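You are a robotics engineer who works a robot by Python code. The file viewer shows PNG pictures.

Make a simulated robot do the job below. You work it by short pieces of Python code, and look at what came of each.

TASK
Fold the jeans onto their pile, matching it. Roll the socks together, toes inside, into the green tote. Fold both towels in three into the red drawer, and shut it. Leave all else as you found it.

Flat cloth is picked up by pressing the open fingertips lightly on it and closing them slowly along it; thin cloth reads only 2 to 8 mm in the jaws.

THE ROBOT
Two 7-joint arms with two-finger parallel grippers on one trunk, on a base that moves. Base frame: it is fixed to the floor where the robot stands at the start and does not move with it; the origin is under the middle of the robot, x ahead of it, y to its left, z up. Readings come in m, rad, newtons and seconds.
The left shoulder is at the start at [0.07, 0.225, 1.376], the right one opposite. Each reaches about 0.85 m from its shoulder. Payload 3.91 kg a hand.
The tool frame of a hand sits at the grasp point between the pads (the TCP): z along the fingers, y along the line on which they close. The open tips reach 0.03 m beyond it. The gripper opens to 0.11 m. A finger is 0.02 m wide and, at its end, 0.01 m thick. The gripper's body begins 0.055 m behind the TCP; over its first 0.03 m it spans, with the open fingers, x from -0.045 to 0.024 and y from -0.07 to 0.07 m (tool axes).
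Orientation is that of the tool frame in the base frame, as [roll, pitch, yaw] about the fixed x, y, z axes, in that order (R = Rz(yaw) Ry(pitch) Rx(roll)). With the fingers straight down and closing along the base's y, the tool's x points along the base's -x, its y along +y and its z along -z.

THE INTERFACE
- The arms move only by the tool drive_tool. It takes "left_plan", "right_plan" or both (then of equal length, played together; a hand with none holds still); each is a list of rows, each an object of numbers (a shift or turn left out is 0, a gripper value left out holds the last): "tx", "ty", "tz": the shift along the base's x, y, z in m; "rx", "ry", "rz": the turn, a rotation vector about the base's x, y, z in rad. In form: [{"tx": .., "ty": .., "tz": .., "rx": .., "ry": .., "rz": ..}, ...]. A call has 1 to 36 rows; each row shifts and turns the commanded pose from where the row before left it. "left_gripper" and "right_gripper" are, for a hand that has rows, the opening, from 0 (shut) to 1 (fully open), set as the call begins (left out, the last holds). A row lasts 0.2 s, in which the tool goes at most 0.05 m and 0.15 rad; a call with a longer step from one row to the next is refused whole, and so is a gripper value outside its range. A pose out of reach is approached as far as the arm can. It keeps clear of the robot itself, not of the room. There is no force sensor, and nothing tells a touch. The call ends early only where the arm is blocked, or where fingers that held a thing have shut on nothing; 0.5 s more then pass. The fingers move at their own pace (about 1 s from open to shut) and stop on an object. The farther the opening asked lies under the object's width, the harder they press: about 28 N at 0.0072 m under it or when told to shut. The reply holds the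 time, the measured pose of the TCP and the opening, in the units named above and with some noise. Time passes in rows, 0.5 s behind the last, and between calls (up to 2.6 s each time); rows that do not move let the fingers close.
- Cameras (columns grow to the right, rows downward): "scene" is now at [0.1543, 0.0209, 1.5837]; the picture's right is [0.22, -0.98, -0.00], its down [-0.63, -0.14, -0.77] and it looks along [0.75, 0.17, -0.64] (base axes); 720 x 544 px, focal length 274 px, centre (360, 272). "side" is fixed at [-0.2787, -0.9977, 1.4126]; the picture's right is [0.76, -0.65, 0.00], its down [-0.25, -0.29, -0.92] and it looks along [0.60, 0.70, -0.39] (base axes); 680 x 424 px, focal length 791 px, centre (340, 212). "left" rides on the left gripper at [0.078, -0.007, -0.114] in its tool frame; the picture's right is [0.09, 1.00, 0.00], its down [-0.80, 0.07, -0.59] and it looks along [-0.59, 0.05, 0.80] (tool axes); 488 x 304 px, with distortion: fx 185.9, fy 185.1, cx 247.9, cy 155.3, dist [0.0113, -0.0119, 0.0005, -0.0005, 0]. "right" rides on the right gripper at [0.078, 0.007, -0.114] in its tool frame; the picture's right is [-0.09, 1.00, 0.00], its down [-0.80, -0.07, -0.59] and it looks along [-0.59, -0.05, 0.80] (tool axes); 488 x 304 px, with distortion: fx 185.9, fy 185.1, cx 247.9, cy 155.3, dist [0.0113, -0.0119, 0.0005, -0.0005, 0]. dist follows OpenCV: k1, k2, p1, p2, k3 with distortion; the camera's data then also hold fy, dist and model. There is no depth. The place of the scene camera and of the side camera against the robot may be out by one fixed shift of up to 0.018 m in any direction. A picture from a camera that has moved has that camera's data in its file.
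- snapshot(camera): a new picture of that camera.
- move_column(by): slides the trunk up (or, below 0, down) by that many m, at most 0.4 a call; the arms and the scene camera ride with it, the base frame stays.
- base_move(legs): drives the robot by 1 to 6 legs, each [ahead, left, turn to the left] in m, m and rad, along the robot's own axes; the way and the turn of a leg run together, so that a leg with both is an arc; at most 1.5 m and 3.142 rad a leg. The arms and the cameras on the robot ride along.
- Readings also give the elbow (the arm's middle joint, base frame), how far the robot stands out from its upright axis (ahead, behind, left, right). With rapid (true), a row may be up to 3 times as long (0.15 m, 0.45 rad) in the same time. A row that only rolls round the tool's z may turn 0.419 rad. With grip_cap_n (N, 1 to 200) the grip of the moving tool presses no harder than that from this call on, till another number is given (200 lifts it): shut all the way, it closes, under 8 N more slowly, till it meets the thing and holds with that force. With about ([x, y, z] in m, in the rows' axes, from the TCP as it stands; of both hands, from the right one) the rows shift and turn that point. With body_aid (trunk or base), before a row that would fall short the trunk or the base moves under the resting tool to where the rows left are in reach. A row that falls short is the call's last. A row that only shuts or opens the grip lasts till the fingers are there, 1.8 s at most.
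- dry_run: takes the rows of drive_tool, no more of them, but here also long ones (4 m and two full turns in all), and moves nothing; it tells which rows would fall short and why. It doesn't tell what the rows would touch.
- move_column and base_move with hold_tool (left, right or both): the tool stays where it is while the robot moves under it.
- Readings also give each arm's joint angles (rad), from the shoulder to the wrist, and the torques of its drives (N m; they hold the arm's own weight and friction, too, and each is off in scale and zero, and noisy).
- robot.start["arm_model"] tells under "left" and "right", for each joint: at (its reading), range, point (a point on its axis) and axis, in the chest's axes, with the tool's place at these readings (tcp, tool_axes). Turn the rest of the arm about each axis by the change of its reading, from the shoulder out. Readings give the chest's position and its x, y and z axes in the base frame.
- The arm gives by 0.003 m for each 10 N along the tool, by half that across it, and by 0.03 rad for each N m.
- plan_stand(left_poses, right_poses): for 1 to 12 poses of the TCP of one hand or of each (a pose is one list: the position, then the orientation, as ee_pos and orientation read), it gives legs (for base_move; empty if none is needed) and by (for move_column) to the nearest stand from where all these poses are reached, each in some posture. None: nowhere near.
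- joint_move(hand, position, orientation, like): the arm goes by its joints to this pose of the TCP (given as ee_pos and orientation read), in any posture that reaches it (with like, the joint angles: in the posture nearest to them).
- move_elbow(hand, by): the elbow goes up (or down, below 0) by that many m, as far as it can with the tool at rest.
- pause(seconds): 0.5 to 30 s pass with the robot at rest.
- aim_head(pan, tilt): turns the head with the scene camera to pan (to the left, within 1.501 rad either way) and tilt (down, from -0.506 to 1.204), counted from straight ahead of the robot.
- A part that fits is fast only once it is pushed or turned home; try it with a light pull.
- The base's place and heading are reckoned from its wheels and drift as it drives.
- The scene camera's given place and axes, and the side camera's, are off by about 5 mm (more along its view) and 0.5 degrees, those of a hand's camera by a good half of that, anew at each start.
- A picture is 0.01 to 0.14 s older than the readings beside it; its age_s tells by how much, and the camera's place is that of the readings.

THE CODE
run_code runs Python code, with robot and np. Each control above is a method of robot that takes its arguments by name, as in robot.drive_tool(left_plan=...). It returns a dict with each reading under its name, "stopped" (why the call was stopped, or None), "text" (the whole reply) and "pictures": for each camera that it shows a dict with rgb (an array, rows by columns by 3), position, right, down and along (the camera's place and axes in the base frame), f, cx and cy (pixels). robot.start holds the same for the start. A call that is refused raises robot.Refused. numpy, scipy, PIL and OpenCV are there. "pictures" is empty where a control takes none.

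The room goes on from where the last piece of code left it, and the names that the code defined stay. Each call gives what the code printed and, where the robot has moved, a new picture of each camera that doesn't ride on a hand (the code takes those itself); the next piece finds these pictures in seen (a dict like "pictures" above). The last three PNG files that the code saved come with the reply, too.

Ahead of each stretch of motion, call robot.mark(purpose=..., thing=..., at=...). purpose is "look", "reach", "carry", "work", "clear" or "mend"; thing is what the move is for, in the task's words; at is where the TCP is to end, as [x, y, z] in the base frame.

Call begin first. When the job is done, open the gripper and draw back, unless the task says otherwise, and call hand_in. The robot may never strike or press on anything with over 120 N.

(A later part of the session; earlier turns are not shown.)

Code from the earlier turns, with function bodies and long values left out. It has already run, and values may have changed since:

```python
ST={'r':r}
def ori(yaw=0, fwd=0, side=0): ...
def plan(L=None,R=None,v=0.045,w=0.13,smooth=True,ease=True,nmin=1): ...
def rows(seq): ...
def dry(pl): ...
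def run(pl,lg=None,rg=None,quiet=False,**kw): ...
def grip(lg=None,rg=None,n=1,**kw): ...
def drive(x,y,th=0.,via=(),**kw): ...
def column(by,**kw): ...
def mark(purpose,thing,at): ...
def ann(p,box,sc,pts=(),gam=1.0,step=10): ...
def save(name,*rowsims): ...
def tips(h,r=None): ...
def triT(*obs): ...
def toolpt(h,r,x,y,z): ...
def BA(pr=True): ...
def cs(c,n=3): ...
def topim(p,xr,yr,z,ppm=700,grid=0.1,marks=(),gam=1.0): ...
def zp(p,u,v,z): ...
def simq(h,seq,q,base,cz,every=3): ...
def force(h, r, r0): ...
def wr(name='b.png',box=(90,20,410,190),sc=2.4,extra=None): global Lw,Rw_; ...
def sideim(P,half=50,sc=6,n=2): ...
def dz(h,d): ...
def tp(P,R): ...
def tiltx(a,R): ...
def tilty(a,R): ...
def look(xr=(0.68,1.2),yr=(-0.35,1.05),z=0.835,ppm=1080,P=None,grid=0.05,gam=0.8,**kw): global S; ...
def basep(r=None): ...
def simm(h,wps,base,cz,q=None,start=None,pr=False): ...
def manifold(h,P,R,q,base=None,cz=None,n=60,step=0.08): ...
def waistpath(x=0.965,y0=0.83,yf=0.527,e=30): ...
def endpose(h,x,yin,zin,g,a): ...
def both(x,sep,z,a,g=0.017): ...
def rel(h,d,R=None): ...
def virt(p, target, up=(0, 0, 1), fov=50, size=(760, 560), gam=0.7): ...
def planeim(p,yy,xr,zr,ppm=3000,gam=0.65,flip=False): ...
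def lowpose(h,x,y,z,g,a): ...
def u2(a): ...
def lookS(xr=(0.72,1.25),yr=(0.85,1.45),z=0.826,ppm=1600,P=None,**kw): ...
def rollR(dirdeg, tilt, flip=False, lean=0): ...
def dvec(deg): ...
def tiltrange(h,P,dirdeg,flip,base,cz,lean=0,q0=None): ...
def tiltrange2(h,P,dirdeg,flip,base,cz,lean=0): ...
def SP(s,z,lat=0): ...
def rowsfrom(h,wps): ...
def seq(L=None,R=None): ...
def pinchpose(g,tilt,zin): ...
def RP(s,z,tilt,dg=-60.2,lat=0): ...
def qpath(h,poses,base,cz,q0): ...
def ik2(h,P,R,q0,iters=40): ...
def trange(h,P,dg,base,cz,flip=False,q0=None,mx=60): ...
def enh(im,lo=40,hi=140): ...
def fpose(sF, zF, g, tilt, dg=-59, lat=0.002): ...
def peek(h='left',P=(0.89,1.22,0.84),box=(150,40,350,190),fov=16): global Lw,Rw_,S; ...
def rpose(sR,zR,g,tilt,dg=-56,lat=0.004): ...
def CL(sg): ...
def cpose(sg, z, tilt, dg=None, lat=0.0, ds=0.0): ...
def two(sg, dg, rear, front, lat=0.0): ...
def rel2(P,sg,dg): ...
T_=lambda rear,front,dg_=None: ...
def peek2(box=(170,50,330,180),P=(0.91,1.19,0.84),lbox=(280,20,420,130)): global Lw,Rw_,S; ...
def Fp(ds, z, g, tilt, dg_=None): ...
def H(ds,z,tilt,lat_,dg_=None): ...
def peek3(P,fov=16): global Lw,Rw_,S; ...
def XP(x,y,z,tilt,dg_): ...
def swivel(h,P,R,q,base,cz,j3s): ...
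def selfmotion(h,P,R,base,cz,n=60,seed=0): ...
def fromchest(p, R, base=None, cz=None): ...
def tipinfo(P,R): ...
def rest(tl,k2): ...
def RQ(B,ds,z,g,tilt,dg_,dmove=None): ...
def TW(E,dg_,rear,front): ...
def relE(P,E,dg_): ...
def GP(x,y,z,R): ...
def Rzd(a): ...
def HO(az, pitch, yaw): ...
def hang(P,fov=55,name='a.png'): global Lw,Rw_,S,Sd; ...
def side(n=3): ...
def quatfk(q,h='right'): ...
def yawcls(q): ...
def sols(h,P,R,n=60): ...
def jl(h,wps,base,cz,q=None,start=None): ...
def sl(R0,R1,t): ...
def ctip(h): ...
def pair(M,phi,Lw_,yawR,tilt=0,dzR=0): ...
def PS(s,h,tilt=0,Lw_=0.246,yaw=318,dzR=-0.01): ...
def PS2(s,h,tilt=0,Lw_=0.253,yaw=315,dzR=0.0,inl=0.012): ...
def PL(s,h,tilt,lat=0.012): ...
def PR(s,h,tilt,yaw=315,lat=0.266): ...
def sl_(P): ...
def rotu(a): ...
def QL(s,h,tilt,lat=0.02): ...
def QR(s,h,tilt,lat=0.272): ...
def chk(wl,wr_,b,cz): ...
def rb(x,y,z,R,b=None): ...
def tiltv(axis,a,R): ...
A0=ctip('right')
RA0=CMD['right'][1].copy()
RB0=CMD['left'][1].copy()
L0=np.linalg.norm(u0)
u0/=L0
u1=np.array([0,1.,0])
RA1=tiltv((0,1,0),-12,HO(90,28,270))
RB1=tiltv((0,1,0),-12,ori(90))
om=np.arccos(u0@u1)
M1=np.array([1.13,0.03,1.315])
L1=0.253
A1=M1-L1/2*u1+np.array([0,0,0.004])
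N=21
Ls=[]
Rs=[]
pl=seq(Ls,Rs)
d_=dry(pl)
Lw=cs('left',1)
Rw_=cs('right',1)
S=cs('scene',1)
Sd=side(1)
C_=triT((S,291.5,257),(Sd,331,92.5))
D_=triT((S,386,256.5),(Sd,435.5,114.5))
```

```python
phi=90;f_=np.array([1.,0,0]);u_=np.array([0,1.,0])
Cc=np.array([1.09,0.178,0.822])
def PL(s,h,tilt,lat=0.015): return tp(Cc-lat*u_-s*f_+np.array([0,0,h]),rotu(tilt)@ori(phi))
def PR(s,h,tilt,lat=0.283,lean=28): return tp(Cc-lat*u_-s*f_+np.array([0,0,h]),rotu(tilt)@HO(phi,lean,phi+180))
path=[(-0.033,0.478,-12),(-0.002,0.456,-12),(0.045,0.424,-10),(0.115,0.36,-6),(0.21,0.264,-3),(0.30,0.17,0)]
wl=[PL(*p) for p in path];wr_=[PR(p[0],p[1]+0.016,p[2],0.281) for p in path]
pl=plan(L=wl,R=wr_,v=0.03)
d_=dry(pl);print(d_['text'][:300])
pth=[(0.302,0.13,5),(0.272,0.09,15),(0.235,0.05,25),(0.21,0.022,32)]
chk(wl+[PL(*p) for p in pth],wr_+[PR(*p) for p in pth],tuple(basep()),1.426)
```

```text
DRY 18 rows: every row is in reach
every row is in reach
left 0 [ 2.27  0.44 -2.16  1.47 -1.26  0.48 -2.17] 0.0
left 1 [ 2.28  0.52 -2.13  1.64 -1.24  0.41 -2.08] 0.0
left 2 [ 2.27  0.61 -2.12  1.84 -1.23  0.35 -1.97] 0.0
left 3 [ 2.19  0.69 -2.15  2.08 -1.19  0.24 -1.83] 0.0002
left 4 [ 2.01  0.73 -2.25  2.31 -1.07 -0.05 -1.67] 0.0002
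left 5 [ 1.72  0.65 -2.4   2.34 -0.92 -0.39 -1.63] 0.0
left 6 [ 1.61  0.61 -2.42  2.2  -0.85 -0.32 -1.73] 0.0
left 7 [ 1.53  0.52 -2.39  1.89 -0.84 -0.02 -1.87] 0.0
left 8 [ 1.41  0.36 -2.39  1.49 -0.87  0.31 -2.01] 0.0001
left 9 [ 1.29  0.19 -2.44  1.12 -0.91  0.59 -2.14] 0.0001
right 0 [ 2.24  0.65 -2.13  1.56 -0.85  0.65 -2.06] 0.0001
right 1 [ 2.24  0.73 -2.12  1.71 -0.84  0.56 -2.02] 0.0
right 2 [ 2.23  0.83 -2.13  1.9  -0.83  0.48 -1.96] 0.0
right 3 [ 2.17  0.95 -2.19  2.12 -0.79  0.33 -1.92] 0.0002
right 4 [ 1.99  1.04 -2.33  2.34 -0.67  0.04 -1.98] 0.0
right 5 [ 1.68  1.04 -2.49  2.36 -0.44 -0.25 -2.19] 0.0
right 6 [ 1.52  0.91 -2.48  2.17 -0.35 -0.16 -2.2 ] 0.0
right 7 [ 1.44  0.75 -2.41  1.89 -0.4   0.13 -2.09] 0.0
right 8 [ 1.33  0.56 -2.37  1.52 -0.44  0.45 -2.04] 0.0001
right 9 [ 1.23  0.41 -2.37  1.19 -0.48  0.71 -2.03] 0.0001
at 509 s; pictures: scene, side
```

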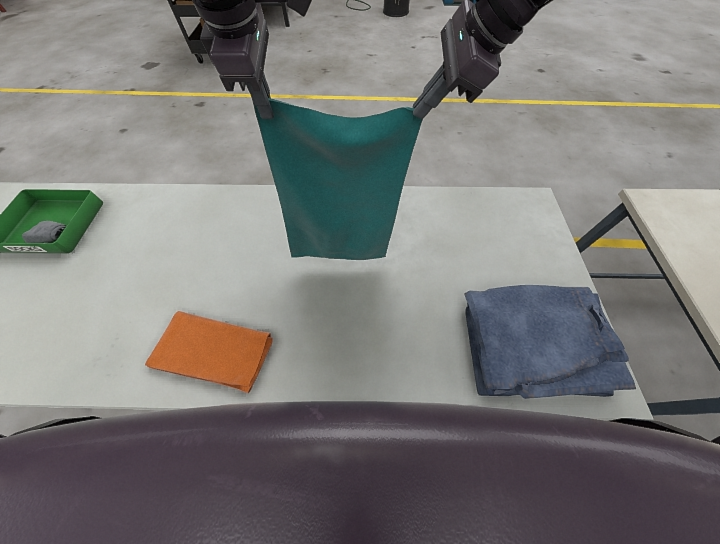

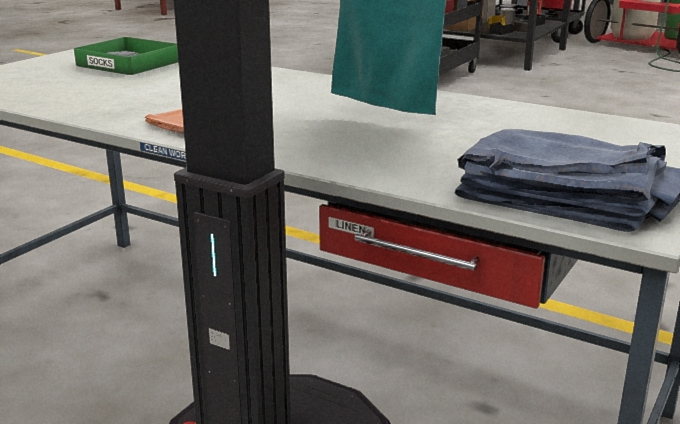

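```python
mark('work','teal towel: lay it flat',wr_[-1][0])
run(pl)
S=cs('scene',2);Lw=cs('left',2);Rw_=cs('right',2);Sd=side(2)
save('a.png',[topim(Lw,(0.72,1.15),(0.05,0.3),0.826,1800),topim(Rw_,(0.72,1.15),(-0.2,0.05),0.826,1800)])
save('b.png',[topim(S,(0.7,1.2),(-0.25,0.3),0.826,1400)])
save('c.png',[ann(Sd,(240,20,470,190),4,step=20,gam=0.7)])
```

```text
t 512.7 stopped None base [ 0.5331 -0.0028  0.0003] chest z 1.4248
  left [0.7911 0.1595 1.0221] err [ 1.1193 -3.4786  0.1   ] aerr 0.004 open 0.0033 z [-0.0036  0.002  -1.    ] y [-1.      0.0018  0.0036]
     q [1.532, 0.771, -2.171, 2.332, -1.108, -0.438, -1.679] tau [10.05, 0.34, 5.03, 2.55, -0.06, 0.18, -0.09] elb [0.8284 0.4203 1.405 ]
  right [ 0.7923 -0.1205  1.0339] err [ 2.3494 -3.4384 -0.5884] aerr 0.004 open 0.0024 z [-0.0034  0.4706 -0.8823] y [ 1.      0.0013 -0.0032]
     q [1.412, 1.171, -2.157, 2.354, -0.609, -0.257, -2.26] tau [9.58, 2.82, 4.39, 5.03, 0.44, 0.51, 0.0] elb [ 0.7323 -0.4967  1.393 ]
at 513 s; pictures: scene, side, a.png, b.png, c.png
```

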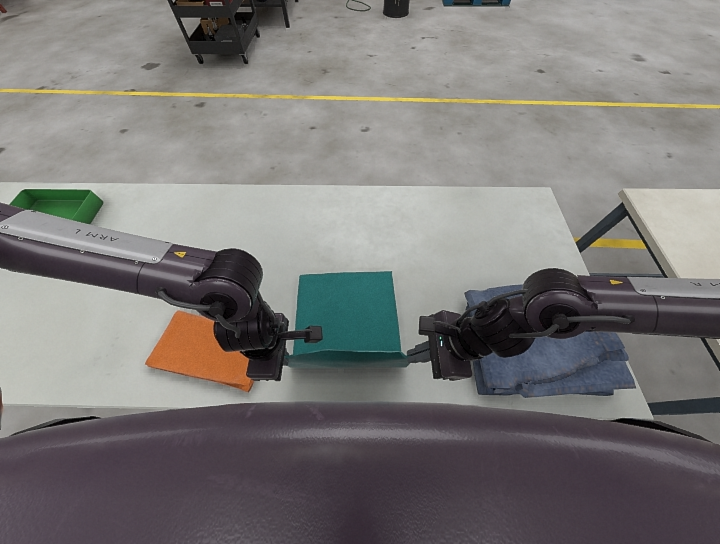

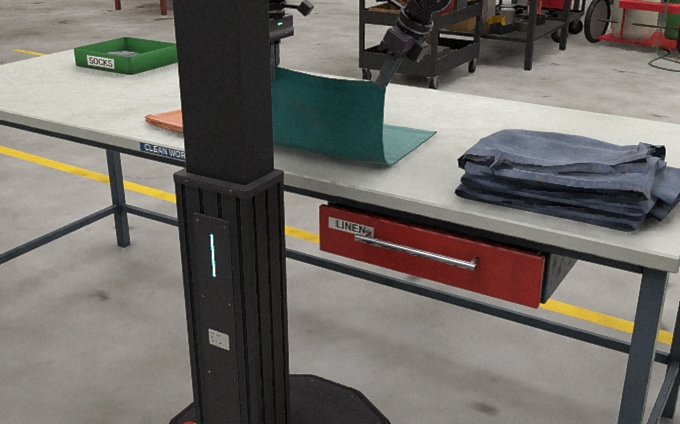

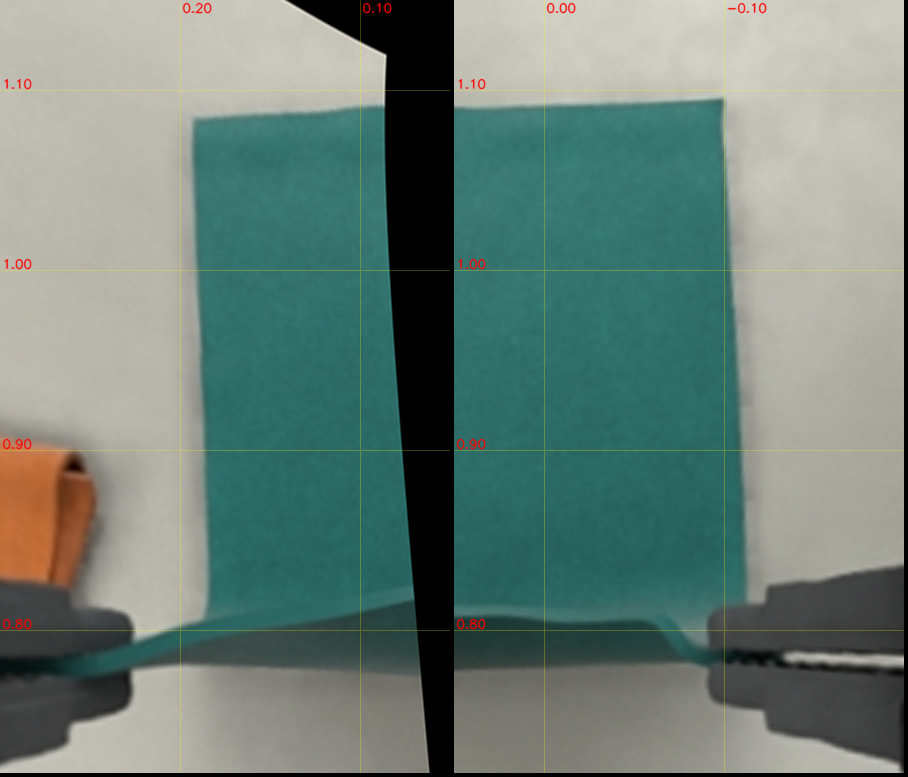

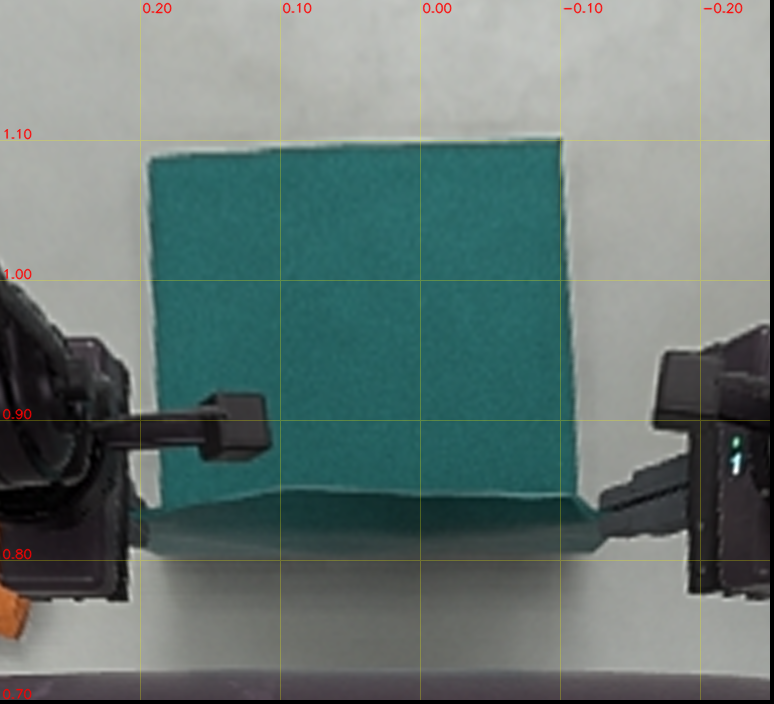

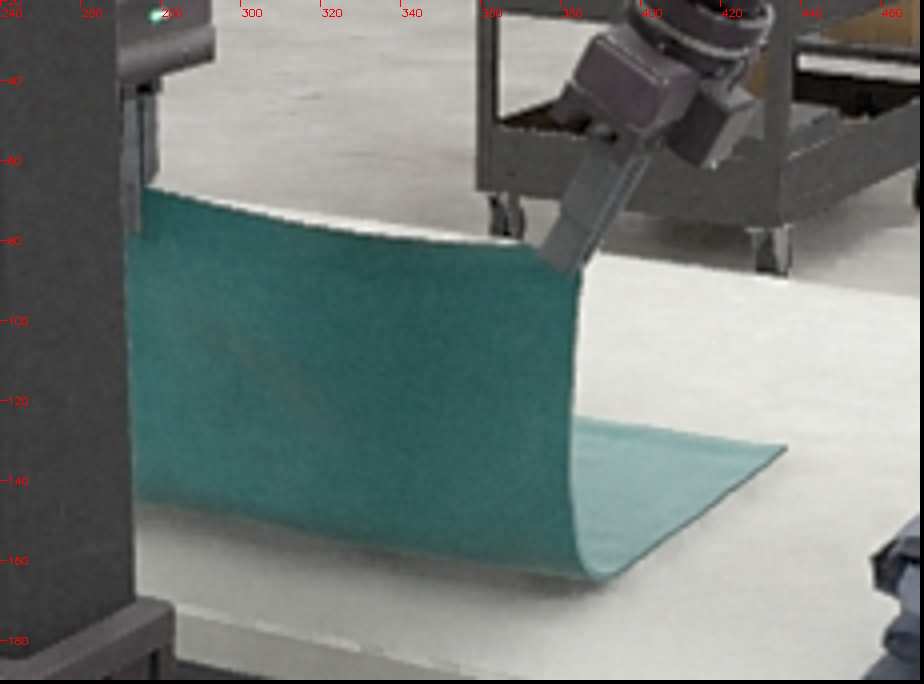

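```python
phi=92.3
f_=np.array([np.sin(np.radians(phi)),-np.cos(np.radians(phi)),0]);u_=np.array([np.cos(np.radians(phi)),np.sin(np.radians(phi)),0])
Cc=np.array([1.085,0.193,0.822])
ofs=np.array([-0.001,0.003,0])
def PL(s,h,tilt,lat=0.014): return tp(Cc+ofs-lat*u_-s*f_+np.array([0,0,h]),rotu(tilt)@ori(phi))
def PR(s,h,tilt,lat=0.283,lean=28): return tp(Cc+ofs-lat*u_-s*f_+np.array([0,0,h]),rotu(tilt)@HO(phi,lean,phi+180))
wl=[PL(0.312,0.135,3,0.018),PL(0.28,0.095,14),PL(0.243,0.055,25),PL(0.214,0.023,33)]
wr_=[PR(0.314,0.155,3,0.287),PR(0.272,0.112,14),PR(0.226,0.064,25),PR(0.193,0.024,33,0.283,26)]
pl=plan(L=wl,R=wr_,v=0.026,w=0.08)
d_=dry(pl);print(d_['text'][:300])
if 'every row' in d_['text']:
    mark('work','teal towel: first fold',wr_[-1][0])
    run(pl)
S=cs('scene',2);Lw=cs('left',2);Rw_=cs('right',2);Sd=side(2)
save('a.png',[Lw['rgb'],Rw_['rgb']])
save('b.png',[topim(S,(0.7,1.15),(-0.2,0.3),0.83,1700)])
save('c.png',[ann(Sd,(260,60,470,190),4,step=20,gam=0.7)])
```

```text
DRY 11 rows: every row is in reach
every row is in reach
t 516.6 stopped None base [ 0.5353 -0.0023  0.0003] chest z 1.4249
  left [0.8889 0.1707 0.8697] err [ 1.8351 -3.3305 -0.4601] aerr 0.003 open 0.0033 z [-0.544  -0.0194 -0.8389] y [-0.8381 -0.0353  0.5443]
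     q [1.208, 0.3, -2.22, 1.1, -1.105, 0.449, -2.267] tau [14.9, -0.51, 3.88, -0.71, -0.77, 0.44, -0.07] elb [0.8705 0.2969 1.311 ]
  right [ 0.9201 -0.1099  0.8677] err [ 2.407  -2.8218 -0.9138] aerr 0.004 open 0.0024 z [-0.5045  0.4203 -0.7542] y [ 0.8387  0.031  -0.5437]
     q [1.152, 0.328, -2.173, 0.997, -0.808, 0.728, -2.265] tau [18.37, 2.32, 3.44, 0.8, -0.45, 0.65, -0.07] elb [ 0.8623 -0.3082  1.297 ]
at 517 s; pictures: scene, side, a.png, b.png, c.png
```

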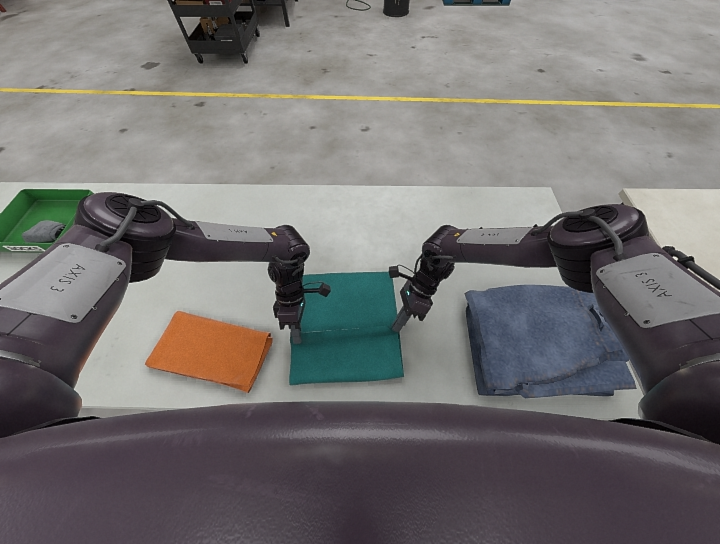

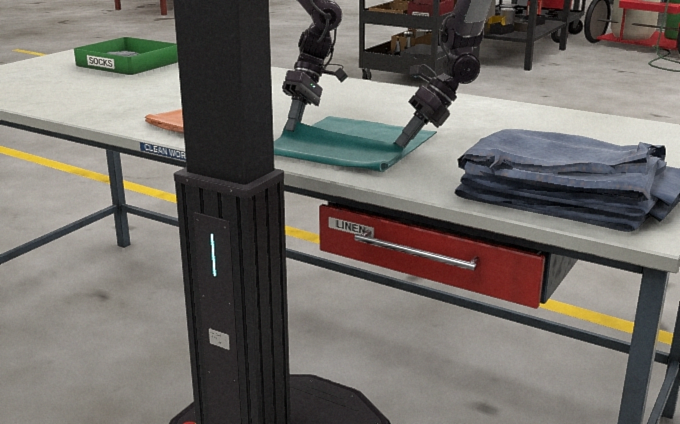

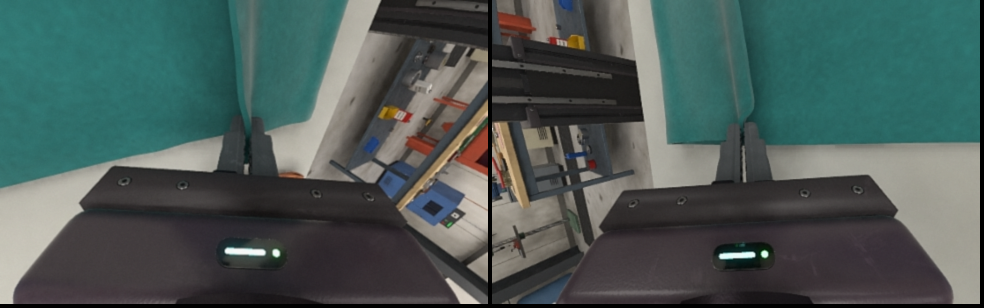

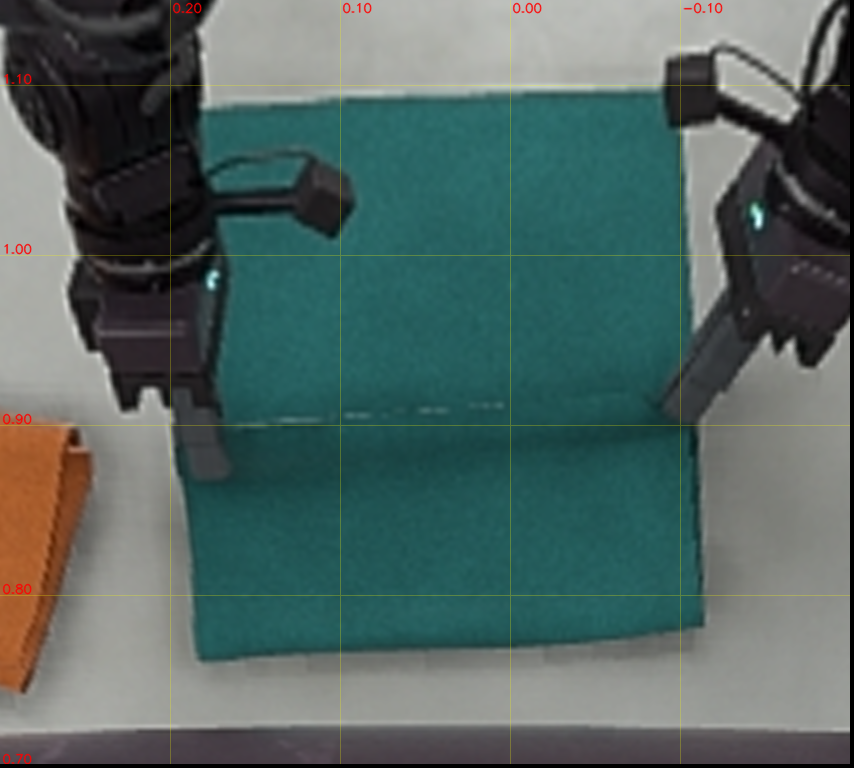

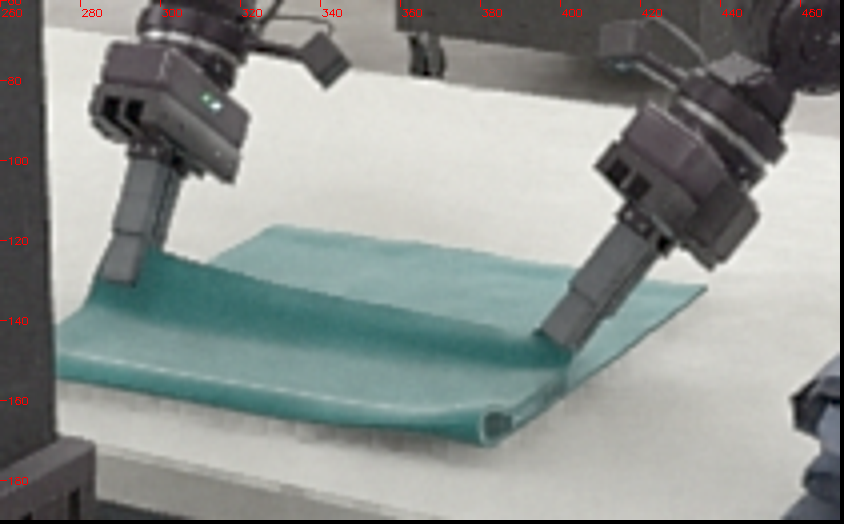

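```python
def QL(s,h,tilt,lat=0.02): return tp(Cc-lat*u_-s*f_+np.array([0,0,h]),rotu(tilt)@ori(phi))
def QR(s,h,tilt,lat=0.272): return tp(Cc-lat*u_-s*f_+np.array([0,0,h]),rotu(tilt)@ori(phi+180))
wl=[PL(0.208,0.024,33),PL(0.175,0.031,26),PL(0.125,0.075,14),QL(0.05,0.12,6),QL(0.014,0.125,4)]
wr_=[PR(0.187,0.025,33,0.283,26),PR(0.158,0.032,26,0.283,23),PR(0.115,0.075,14,0.28,14),PR(0.05,0.12,6,0.275,4),QR(0.014,0.125,4)]
pl=plan(L=wl,R=wr_,v=0.03,w=0.11)
d_=dry(pl);print(d_['text'][:300])
pth=[(0.014,0.0,4),(0.12,0.11,-4),(0.232,0.096,-17),(0.278,0.026,-27),(0.312,0.04,-24),(0.315,0.09,-14)]
chk([QL(*p) for p in pth],[QR(*p) for p in pth],tuple(basep()),1.337)
if 'every row' in d_['text']:
    mark('clear','teal towel: let the first flap go',wr_[2][0])
    grip(lg=0.024,rg=0.024,quiet=True)
    mark('reach','teal towel, far corners',QR(0.014,0.035,4)[0])
    run(pl,lg=0.03,rg=0.03,quiet=True)
    column(-0.088)
S=cs('scene',2);Lw=cs('left',2);Rw_=cs('right',2);Sd=side(2)
save('a.png',[topim(Lw,(0.85,1.15),(0.05,0.3),0.826,2000),topim(Rw_,(0.85,1.15),(-0.2,0.05),0.826,2000)])
save('b.png',[topim(S,(0.7,1.15),(-0.2,0.3),0.83,1700)])
```

```text
DRY 10 rows: every row is in reach
every row is in reach
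left 0 [ 1.41  0.31 -2.16  1.04 -0.98  0.22 -2.28] 0.0001
left 1 [ 1.67  0.7  -2.08  1.91 -1.1  -0.14 -1.93] 0.0001
left 2 [ 1.58  0.76 -2.21  2.35 -1.06 -0.72 -1.64] 0.0001
left 3 [ 1.29  0.76 -2.49  2.27 -0.27 -1.22 -2.24] 0.0002
left 4 [ 1.23  0.83 -2.43  2.36 -0.33 -1.27 -2.25] 0.0002
left 5 [ 1.11  0.82 -1.9   2.43 -1.39 -0.94 -1.49] 0.007
right 0 [ 1.4   0.01 -2.27  0.85 -0.95  0.36 -2.19] 0.0001
right 1 [ 1.69  0.39 -2.11  1.79 -1.05 -0.05 -1.81] 0.0001
right 2 [ 1.63  0.37 -2.2   2.23 -1.09 -0.6  -1.4 ] 0.0001
right 3 [ 1.35  0.17 -2.37  2.13 -1.12 -1.05 -1.19] 0.0002
right 4 [ 1.29  0.17 -2.3   2.2  -1.34 -1.05 -1.  ] 0.0001
right 5 [ 1.45  0.31 -2.14  2.35 -1.31 -0.72 -1.13] 0.0001
t 521.6 stopped None base [ 0.5356 -0.0016  0.0003] chest z 1.3378
  left [1.0764 0.1696 0.8897] err [0. 0. 0.] aerr 0.000 open 0.0304 z [-0.0696  0.0011 -0.9976] y [-0.9967 -0.0413  0.0695]
     q [1.492, 0.36, -2.126, 1.154, -1.045, 0.204, -2.248] tau [17.36, -0.58, 5.55, -2.45, 0.11, 0.23, -0.06] elb [0.888  0.3118 1.305 ]
  right [ 1.0868 -0.0816  0.888 ] err [0. 0. 0.] aerr 0.000 open 0.0306 z [-0.0734 -0.0059 -0.9973] y [ 0.9965  0.0392 -0.0735]
     q [1.489, 0.073, -2.211, 0.97, -1.018, 0.33, -2.185] tau [21.33, 0.48, 4.02, -1.39, -0.09, 0.24, -0.13] elb [ 0.9012 -0.2338  1.301 ]
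at 522 s; pictures: scene, side, a.png, b.png
```

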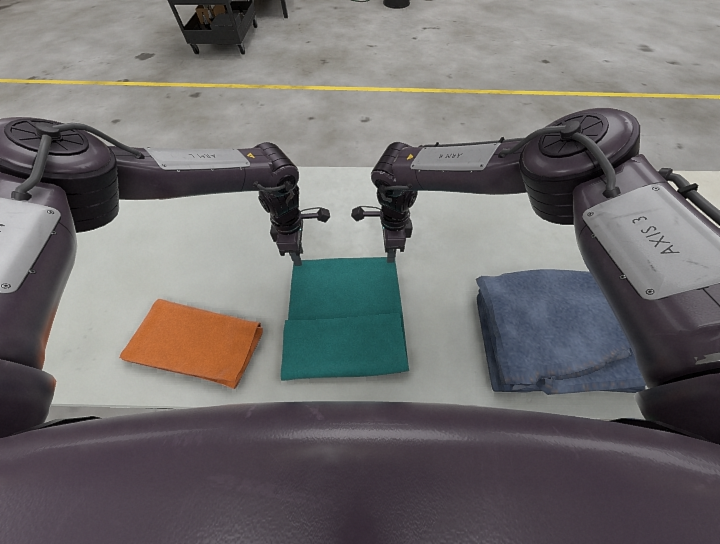

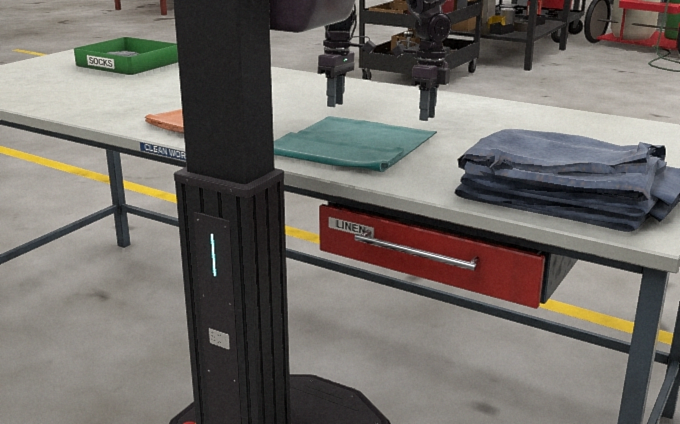

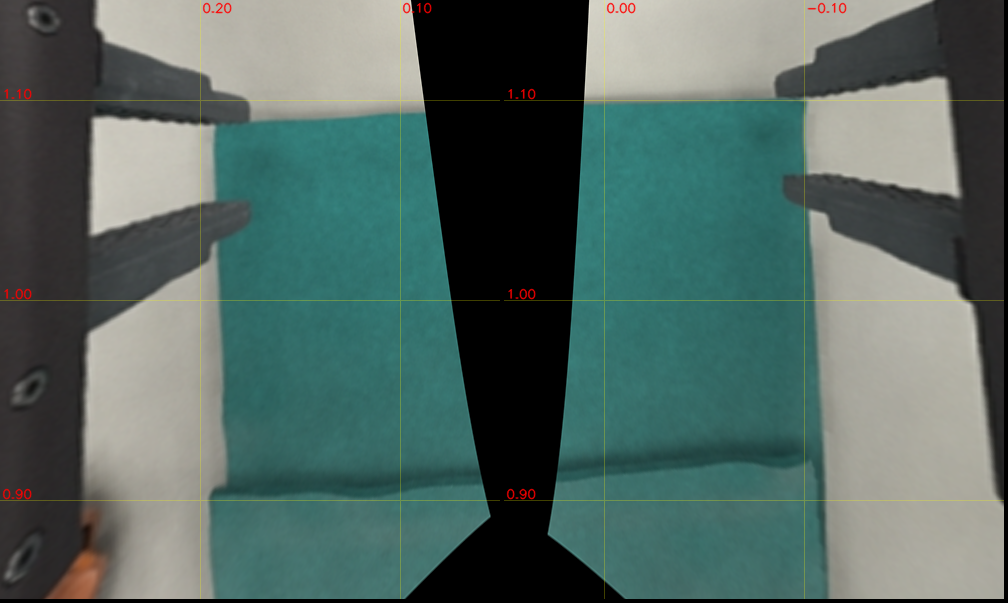

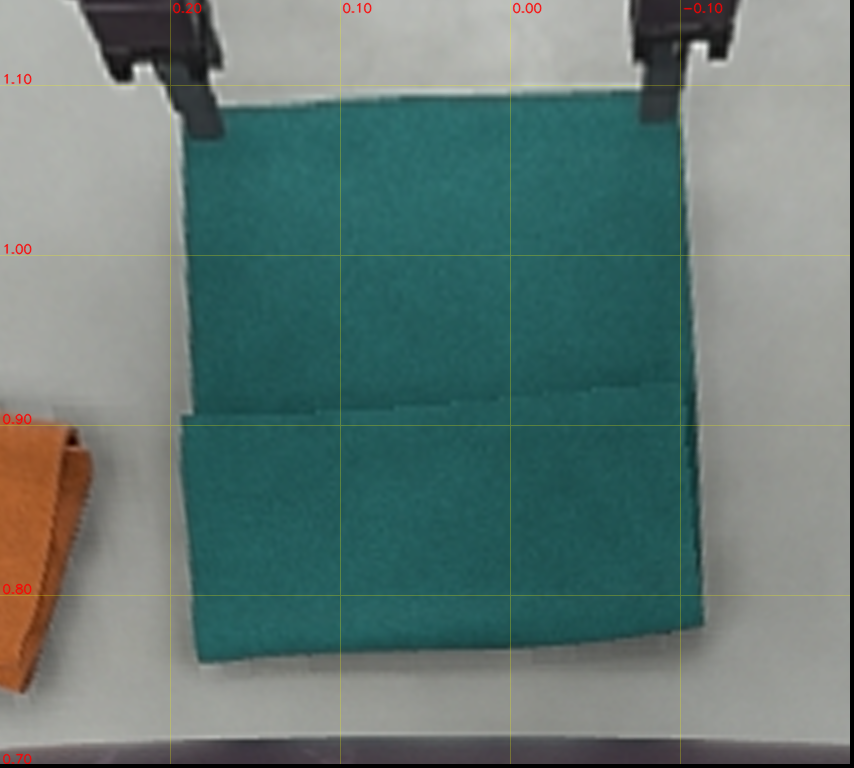

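```python
pl=plan(L=[QL(0.010,0.02,4,0.019),QL(0.010,0.0,4,0.019)],R=[QR(0.009,0.02,4,0.275),QR(0.009,0.0,4,0.275)],v=0.011)
run(pl,lg=0.042,rg=0.042,quiet=True)
print(ST['r']['left_gripper'] if 'left_gripper' in ST['r'] else '',[np.round(t,4) for t in tips('left')],[np.round(t,4) for t in tips('right')])
Ls=[QL(0.010+0.018*t,z,4,0.019) for t,z in ((0.3,0),(0.65,0),(1,0),(1,0.0005),(1,0.001),(1,0.001))];Rs=[QR(0.009+0.018*t,z,4,0.275) for t,z in ((0.3,0),(0.65,0),(1,0),(1,0.0005),(1,0.001),(1,0.001))]
run(seq(Ls,Rs),lg=0,rg=0,grip_cap_n=18)
Lw=cs('left',2);Rw_=cs('right',2);Sd=side(2)
save('a.png',[ann(Lw,(170,40,350,190),3,step=20,gam=0.6),ann(Rw_,(150,40,330,190),3,step=20,gam=0.6)])
save('c.png',[ann(Sd,(260,60,470,190),4,step=20,gam=0.7)])
```

```text
[array([1.0963, 0.1848, 0.8209]), array([1.0542, 0.183 , 0.8239]), array([1.0971, 0.1648, 0.8209]), array([1.055 , 0.1631, 0.8238])] [array([ 1.0671, -0.0934,  0.8239]), array([ 1.1094, -0.0917,  0.821 ]), array([ 1.0663, -0.0734,  0.8239]), array([ 1.1086, -0.0717,  0.8211])]
t 525.4 stopped None base [ 0.5348 -0.0019  0.0002] chest z 1.3375
  left [1.0598 0.1726 0.8538] err [-0.1133 -0.4174  0.8731] aerr 0.005 open 0.0048 z [-0.0734 -0.0048 -0.9973] y [-0.9966 -0.0379  0.0735]
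     q [1.422, 0.365, -2.143, 1.143, -0.984, 0.168, -2.251] tau [16.13, -0.16, 4.7, -2.31, -0.01, 0.05, -0.12] elb [0.8844 0.3138 1.285 ]
  right [ 1.0711 -0.0835  0.853 ] err [-0.0062 -0.7312  0.0731] aerr 0.003 open 0.0046 z [-0.0676 -0.0007 -0.9977] y [ 0.9969  0.0396 -0.0675]
     q [1.4, 0.094, -2.171, 0.958, -0.997, 0.244, -2.211] tau [20.01, 0.39, 3.64, -0.64, -0.12, 0.04, -0.08] elb [ 0.8968 -0.2388  1.276 ]
at 525 s; pictures: scene, side, a.png, c.png
```

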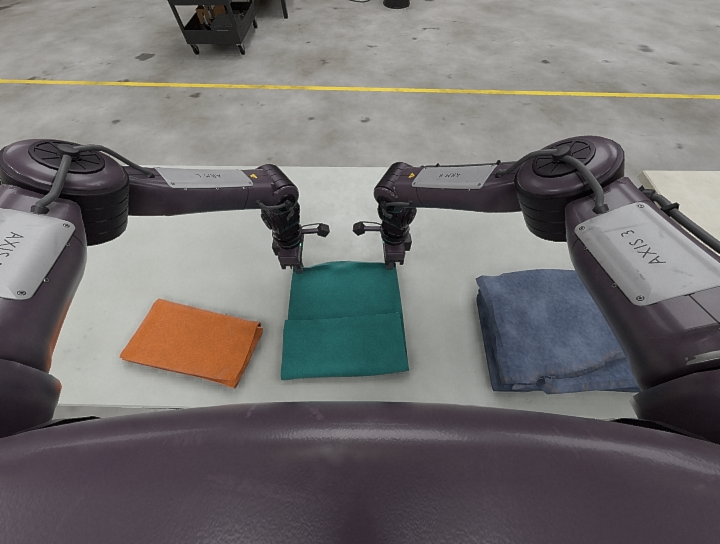

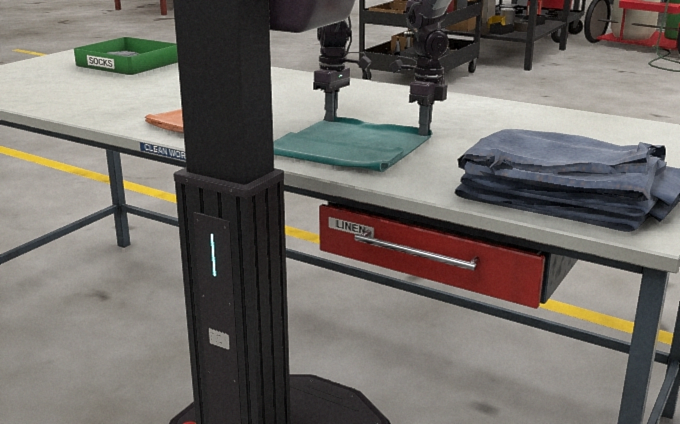

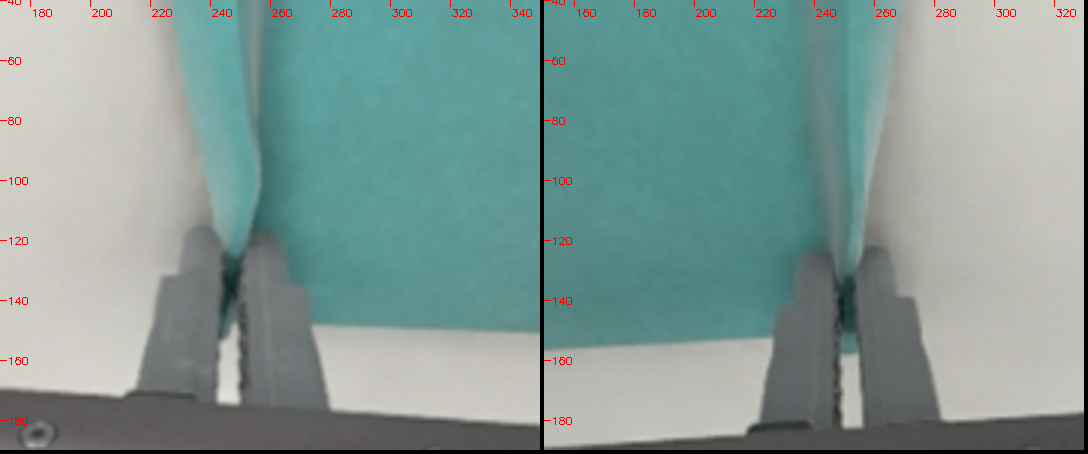

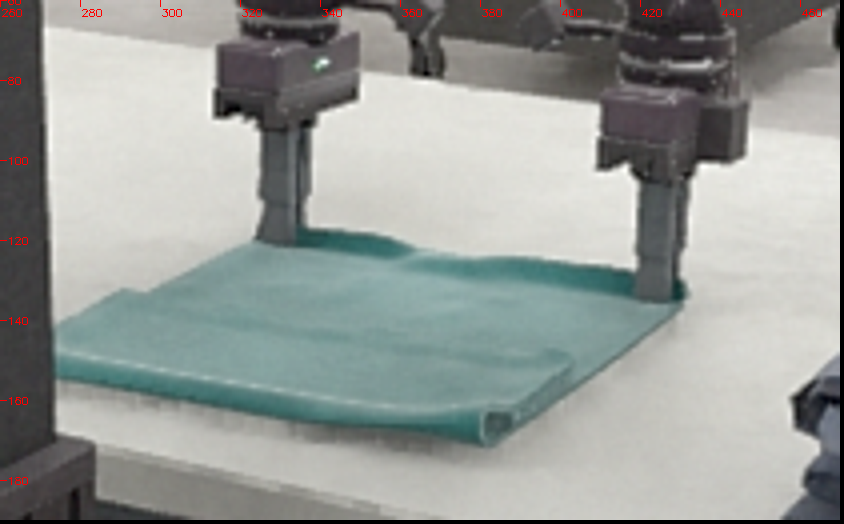

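```python
pL=[(0.04,0.025,2,0.019),(0.065,0.065,0,0.019),(0.115,0.105,-4,0.019),(0.175,0.118,-10,0.019),(0.232,0.096,-17,0.019),(0.265,0.058,-23,0.019),(0.277,0.027,-26,0.019)]
pR=[(0.039,0.025,2,0.275),(0.063,0.064,0,0.275),(0.112,0.103,-4,0.275),(0.17,0.116,-10,0.275),(0.226,0.094,-17,0.275),(0.259,0.057,-23,0.275),(0.27,0.027,-26,0.275)]
wl=[QL(*p) for p in pL];wr_=[QR(*p) for p in pR]
pl=plan(L=wl,R=wr_,v=0.026,w=0.09)
d_=dry(pl);print(d_['text'][:400])
if 'every row' in d_['text']:
    mark('work','teal towel: second fold',wr_[-1][0])
    run(pl)
S=cs('scene',2);Lw=cs('left',2);Rw_=cs('right',2);Sd=side(3)
save('b.png',[topim(Lw,(0.7,1.0),(0.02,0.27),0.83,2000),topim(Rw_,(0.7,1.0),(-0.2,0.05),0.83,2000)])
save('c.png',[ann(Sd,(260,60,470,190),4,step=20,gam=0.7)])
save('a.png',[ann(Sd,(300,180,600,330),3,step=20,gam=0.7)])
```

```text
DRY 16 rows: every row is in reach
every row is in reach
t 529.8 stopped None base [ 0.5331 -0.0014  0.0003] chest z 1.3369
  left [0.7955 0.1619 0.8751] err [-0.3595 -0.5139 -0.8638] aerr 0.008 open 0.0046 z [ 0.4317  0.0138 -0.9019] y [-0.9012 -0.0357 -0.4319]
     q [1.379, 0.649, -2.51, 2.272, -0.511, -1.173, -1.92] tau [8.75, -0.16, 3.5, 4.77, 0.25, -0.37, 0.02] elb [0.8412 0.395  1.274 ]
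  right [ 0.8131 -0.0941  0.8761] err [-0.0118 -1.0032  0.1362] aerr 0.003 open 0.0046 z [ 0.436   0.0181 -0.8998] y [0.899  0.0374 0.4364]
     q [1.344, 0.276, -2.325, 2.14, -1.066, -1.049, -1.337] tau [11.8, 0.72, 3.77, 4.42, -0.42, -0.46, -0.06] elb [ 0.8847 -0.2946  1.258 ]
at 530 s; pictures: scene, side, b.png, c.png, a.png
```

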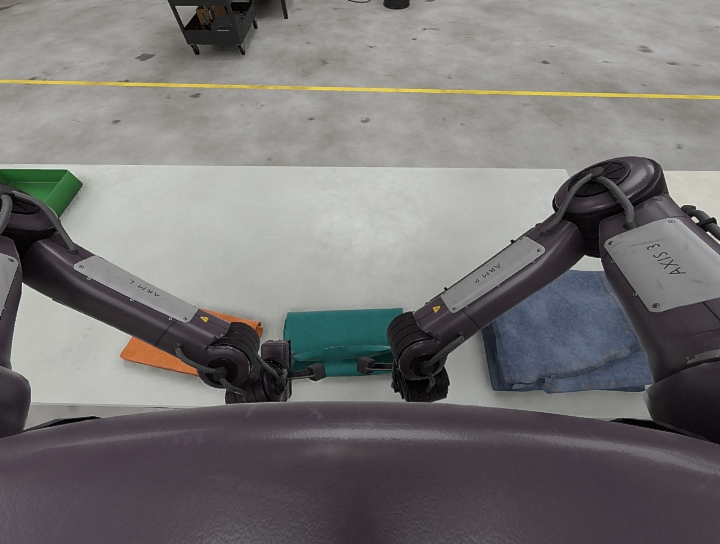

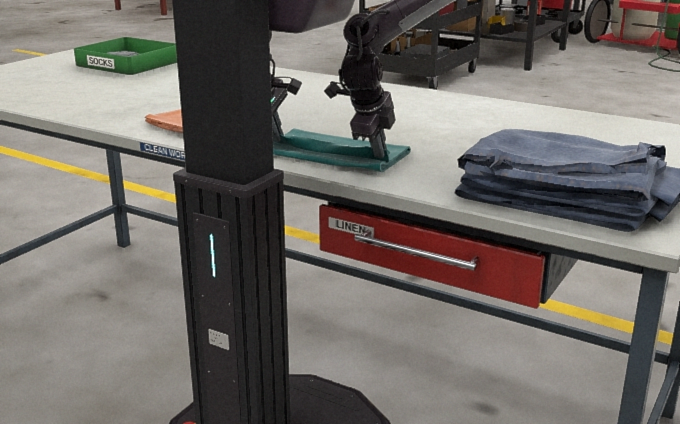

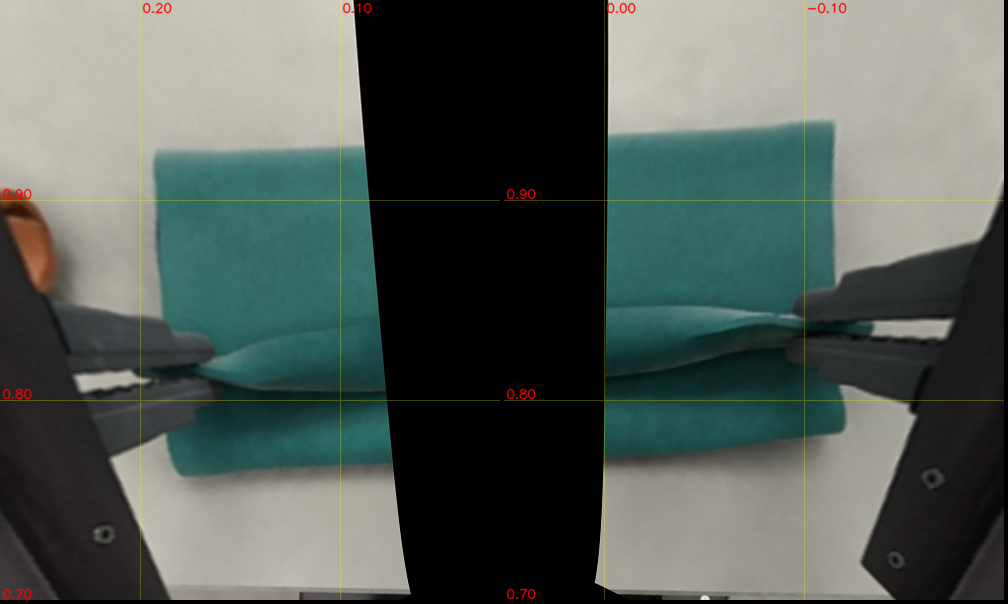

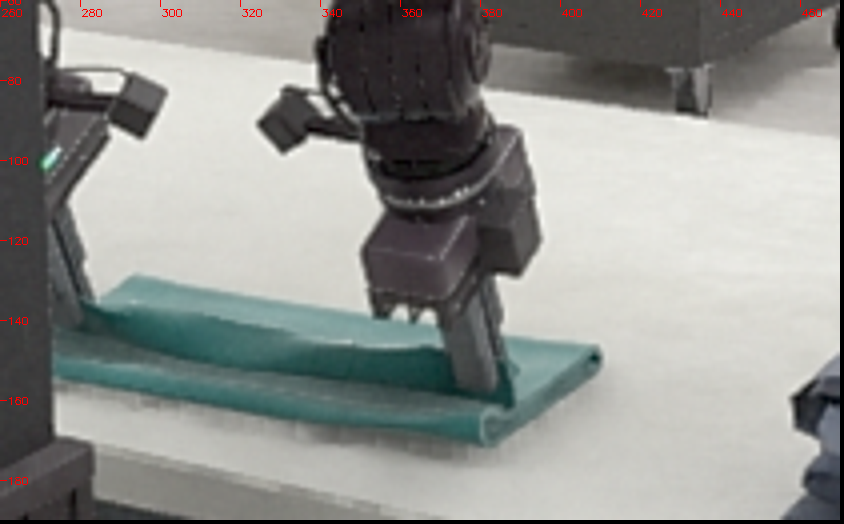

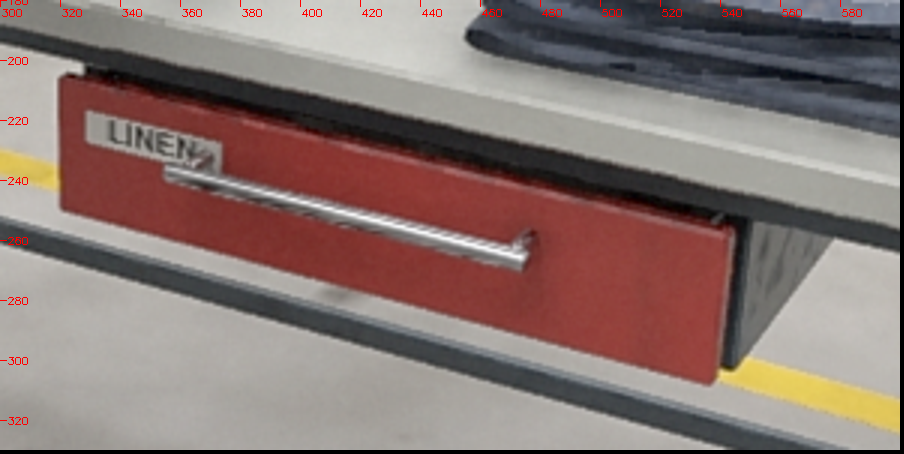

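```python
wl=[QL(0.283,0.028,-26,0.019),QL(0.310,0.041,-23,0.019),QL(0.305,0.09,-12,0.01),rb(0.36,0.27,1.02,ori(40))]
wr_=[QR(0.276,0.028,-26,0.275),QR(0.303,0.041,-23,0.275),QR(0.298,0.09,-12,0.285),rb(0.38,-0.19,1.03,HO(0,20,270))]
pl=plan(L=wl,R=wr_,v=0.03,w=0.12)
d_=dry(pl);print(d_['text'][:400])
if 'every row' in d_['text']:
    mark('clear','teal towel: let go',wr_[-1][0])
    grip(lg=0.028,rg=0.028,quiet=True)
    run(pl,lg=0.034,rg=0.034)
S=cs('scene',3);Sd=side(3)
save('b.png',[topim(S,(0.68,1.0),(-0.2,0.62),0.833,1300)])
save('c.png',[ann(Sd,(260,100,470,190),4,step=20,gam=0.7)])
```

```text
DRY 13 rows: every row is in reach
every row is in reach
t 534.1 stopped None base [ 0.5331 -0.0017  0.0003] chest z 1.3379
  left [0.8931 0.268  1.0489] err [ 0.0885 -0.7184 -1.1   ] aerr 0.002 open 0.0337 z [-0.0018 -0.001  -1.    ] y [-0.6434  0.7655  0.0004]
     q [1.812, 1.208, -1.932, 2.236, -1.41, -0.017, -3.002] tau [9.1, -2.62, 6.99, 0.02, 0.01, 0.02, -0.01] elb [0.7249 0.4971 1.361 ]
  right [ 0.9026 -0.1921  1.0579] err [-0.2264 -0.7676 -0.2908] aerr 0.006 open 0.0337 z [ 0.3453  0.0045 -0.9385] y [ 0.9385 -0.0021  0.3453]
     q [1.911, 0.983, -2.063, 2.454, -1.236, -0.387, -1.735] tau [11.37, -0.17, 4.98, 1.12, 0.0, -0.36, -0.02] elb [ 0.7766 -0.4672  1.39  ]
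at 534 s; pictures: scene, side, b.png, c.png
```

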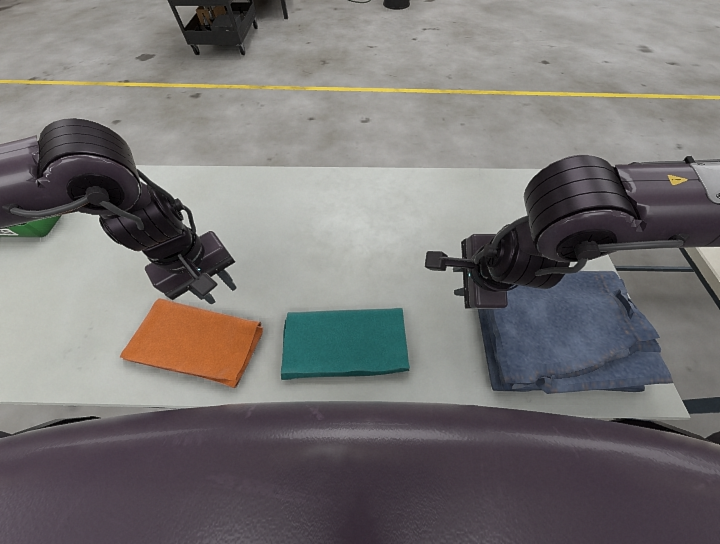

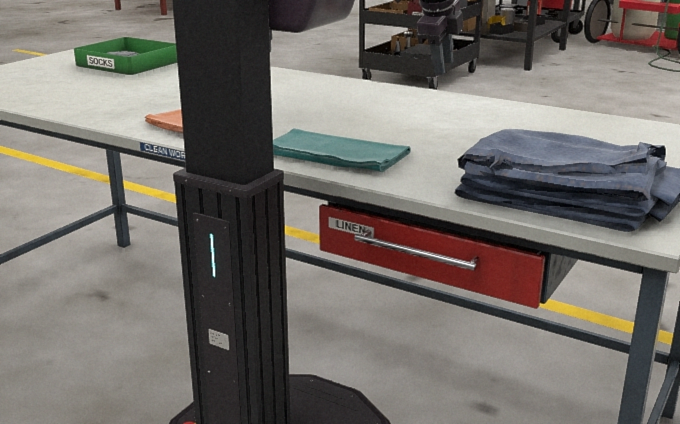

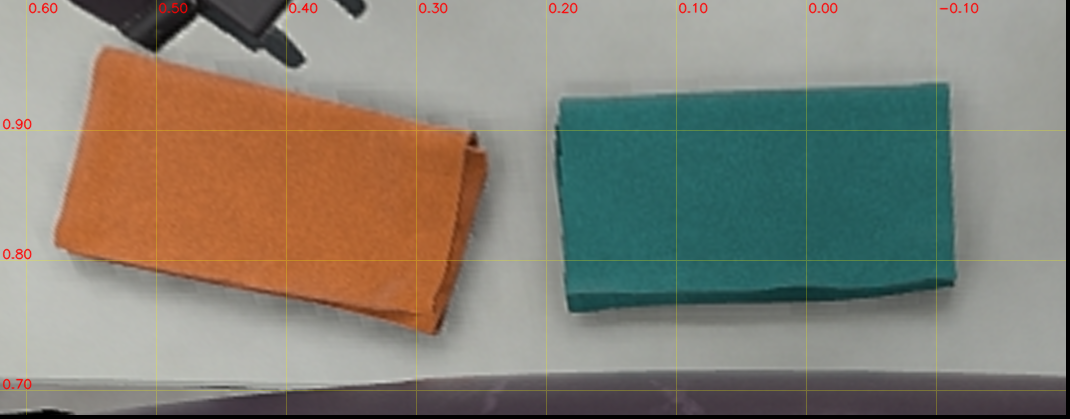

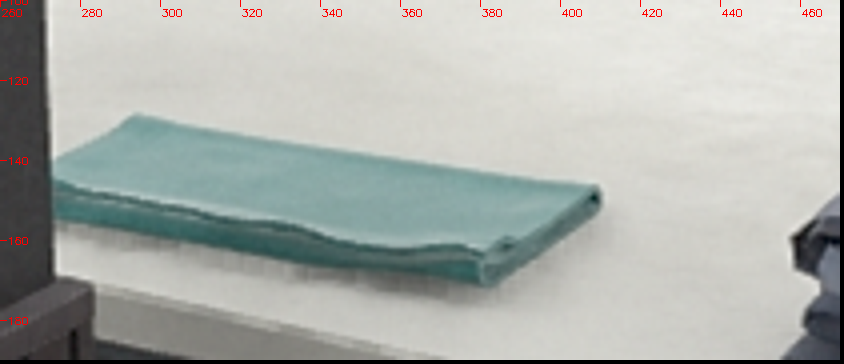

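```python
mark('reach','red drawer, handle',(0.46,-0.31,0.96))
drive(0.08,-0.12,0.0)
column(-0.10)
S=cs('scene',4);Sd=side(4)
save('a.png',[ann(S,(330,170,560,300),4,step=10,gam=0.7)])
save('b.png',[ann(Sd,(300,180,600,330),3,step=20,gam=0.7)])
```

```text
t 537.5 stopped None base [ 0.0745 -0.1195 -0.0054] chest z 1.3379
  left [0.4363 0.1481 1.0492] err [0. 0. 0.] aerr 0.000 open 0.0337 z [-0.0003  0.0003 -1.    ] y [-0.6396  0.7687  0.0004]
     q [1.81, 1.208, -1.93, 2.236, -1.41, -0.019, -3.0] tau [9.08, -2.71, 6.55, -0.97, 0.17, 0.19, -0.07] elb [0.2698 0.3784 1.361 ]
  right [ 0.4432 -0.3119  1.0581] err [0. 0. 0.] aerr 0.000 open 0.0337 z [ 0.3454  0.0021 -0.9385] y [ 0.9384 -0.0087  0.3453]
     q [1.911, 0.983, -2.063, 2.454, -1.236, -0.387, -1.735] tau [11.33, -0.57, 4.98, 0.7, 0.08, -0.2, -0.14] elb [ 0.3164 -0.5856  1.39  ]
t 539.4 stopped None base [ 0.0742 -0.1193 -0.0053] chest z 1.2393
  left [0.436  0.1481 0.9495] err [0. 0. 0.] aerr 0.000 open 0.0337 z [-0.0003  0.0003 -1.    ] y [-0.6396  0.7687  0.0004]
     q [1.798, 1.21, -1.92, 2.236, -1.412, -0.023, -3.002] tau [9.13, -2.12, 6.3, -0.72, 0.16, 0.01, -0.03] elb [0.2698 0.3784 1.261 ]
  right [ 0.443  -0.3115  0.9583] err [0. 0. 0.] aerr 0.000 open 0.0337 z [ 0.3454  0.0028 -0.9385] y [ 0.9385 -0.0068  0.3453]
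     q [1.904, 0.983, -2.059, 2.45, -1.234, -0.391, -1.737] tau [11.3, -0.99, 4.93, 0.77, 0.1, -0.38, -0.12] elb [ 0.3164 -0.5856  1.29  ]
at 539 s; pictures: scene, side, a.png, b.png
```

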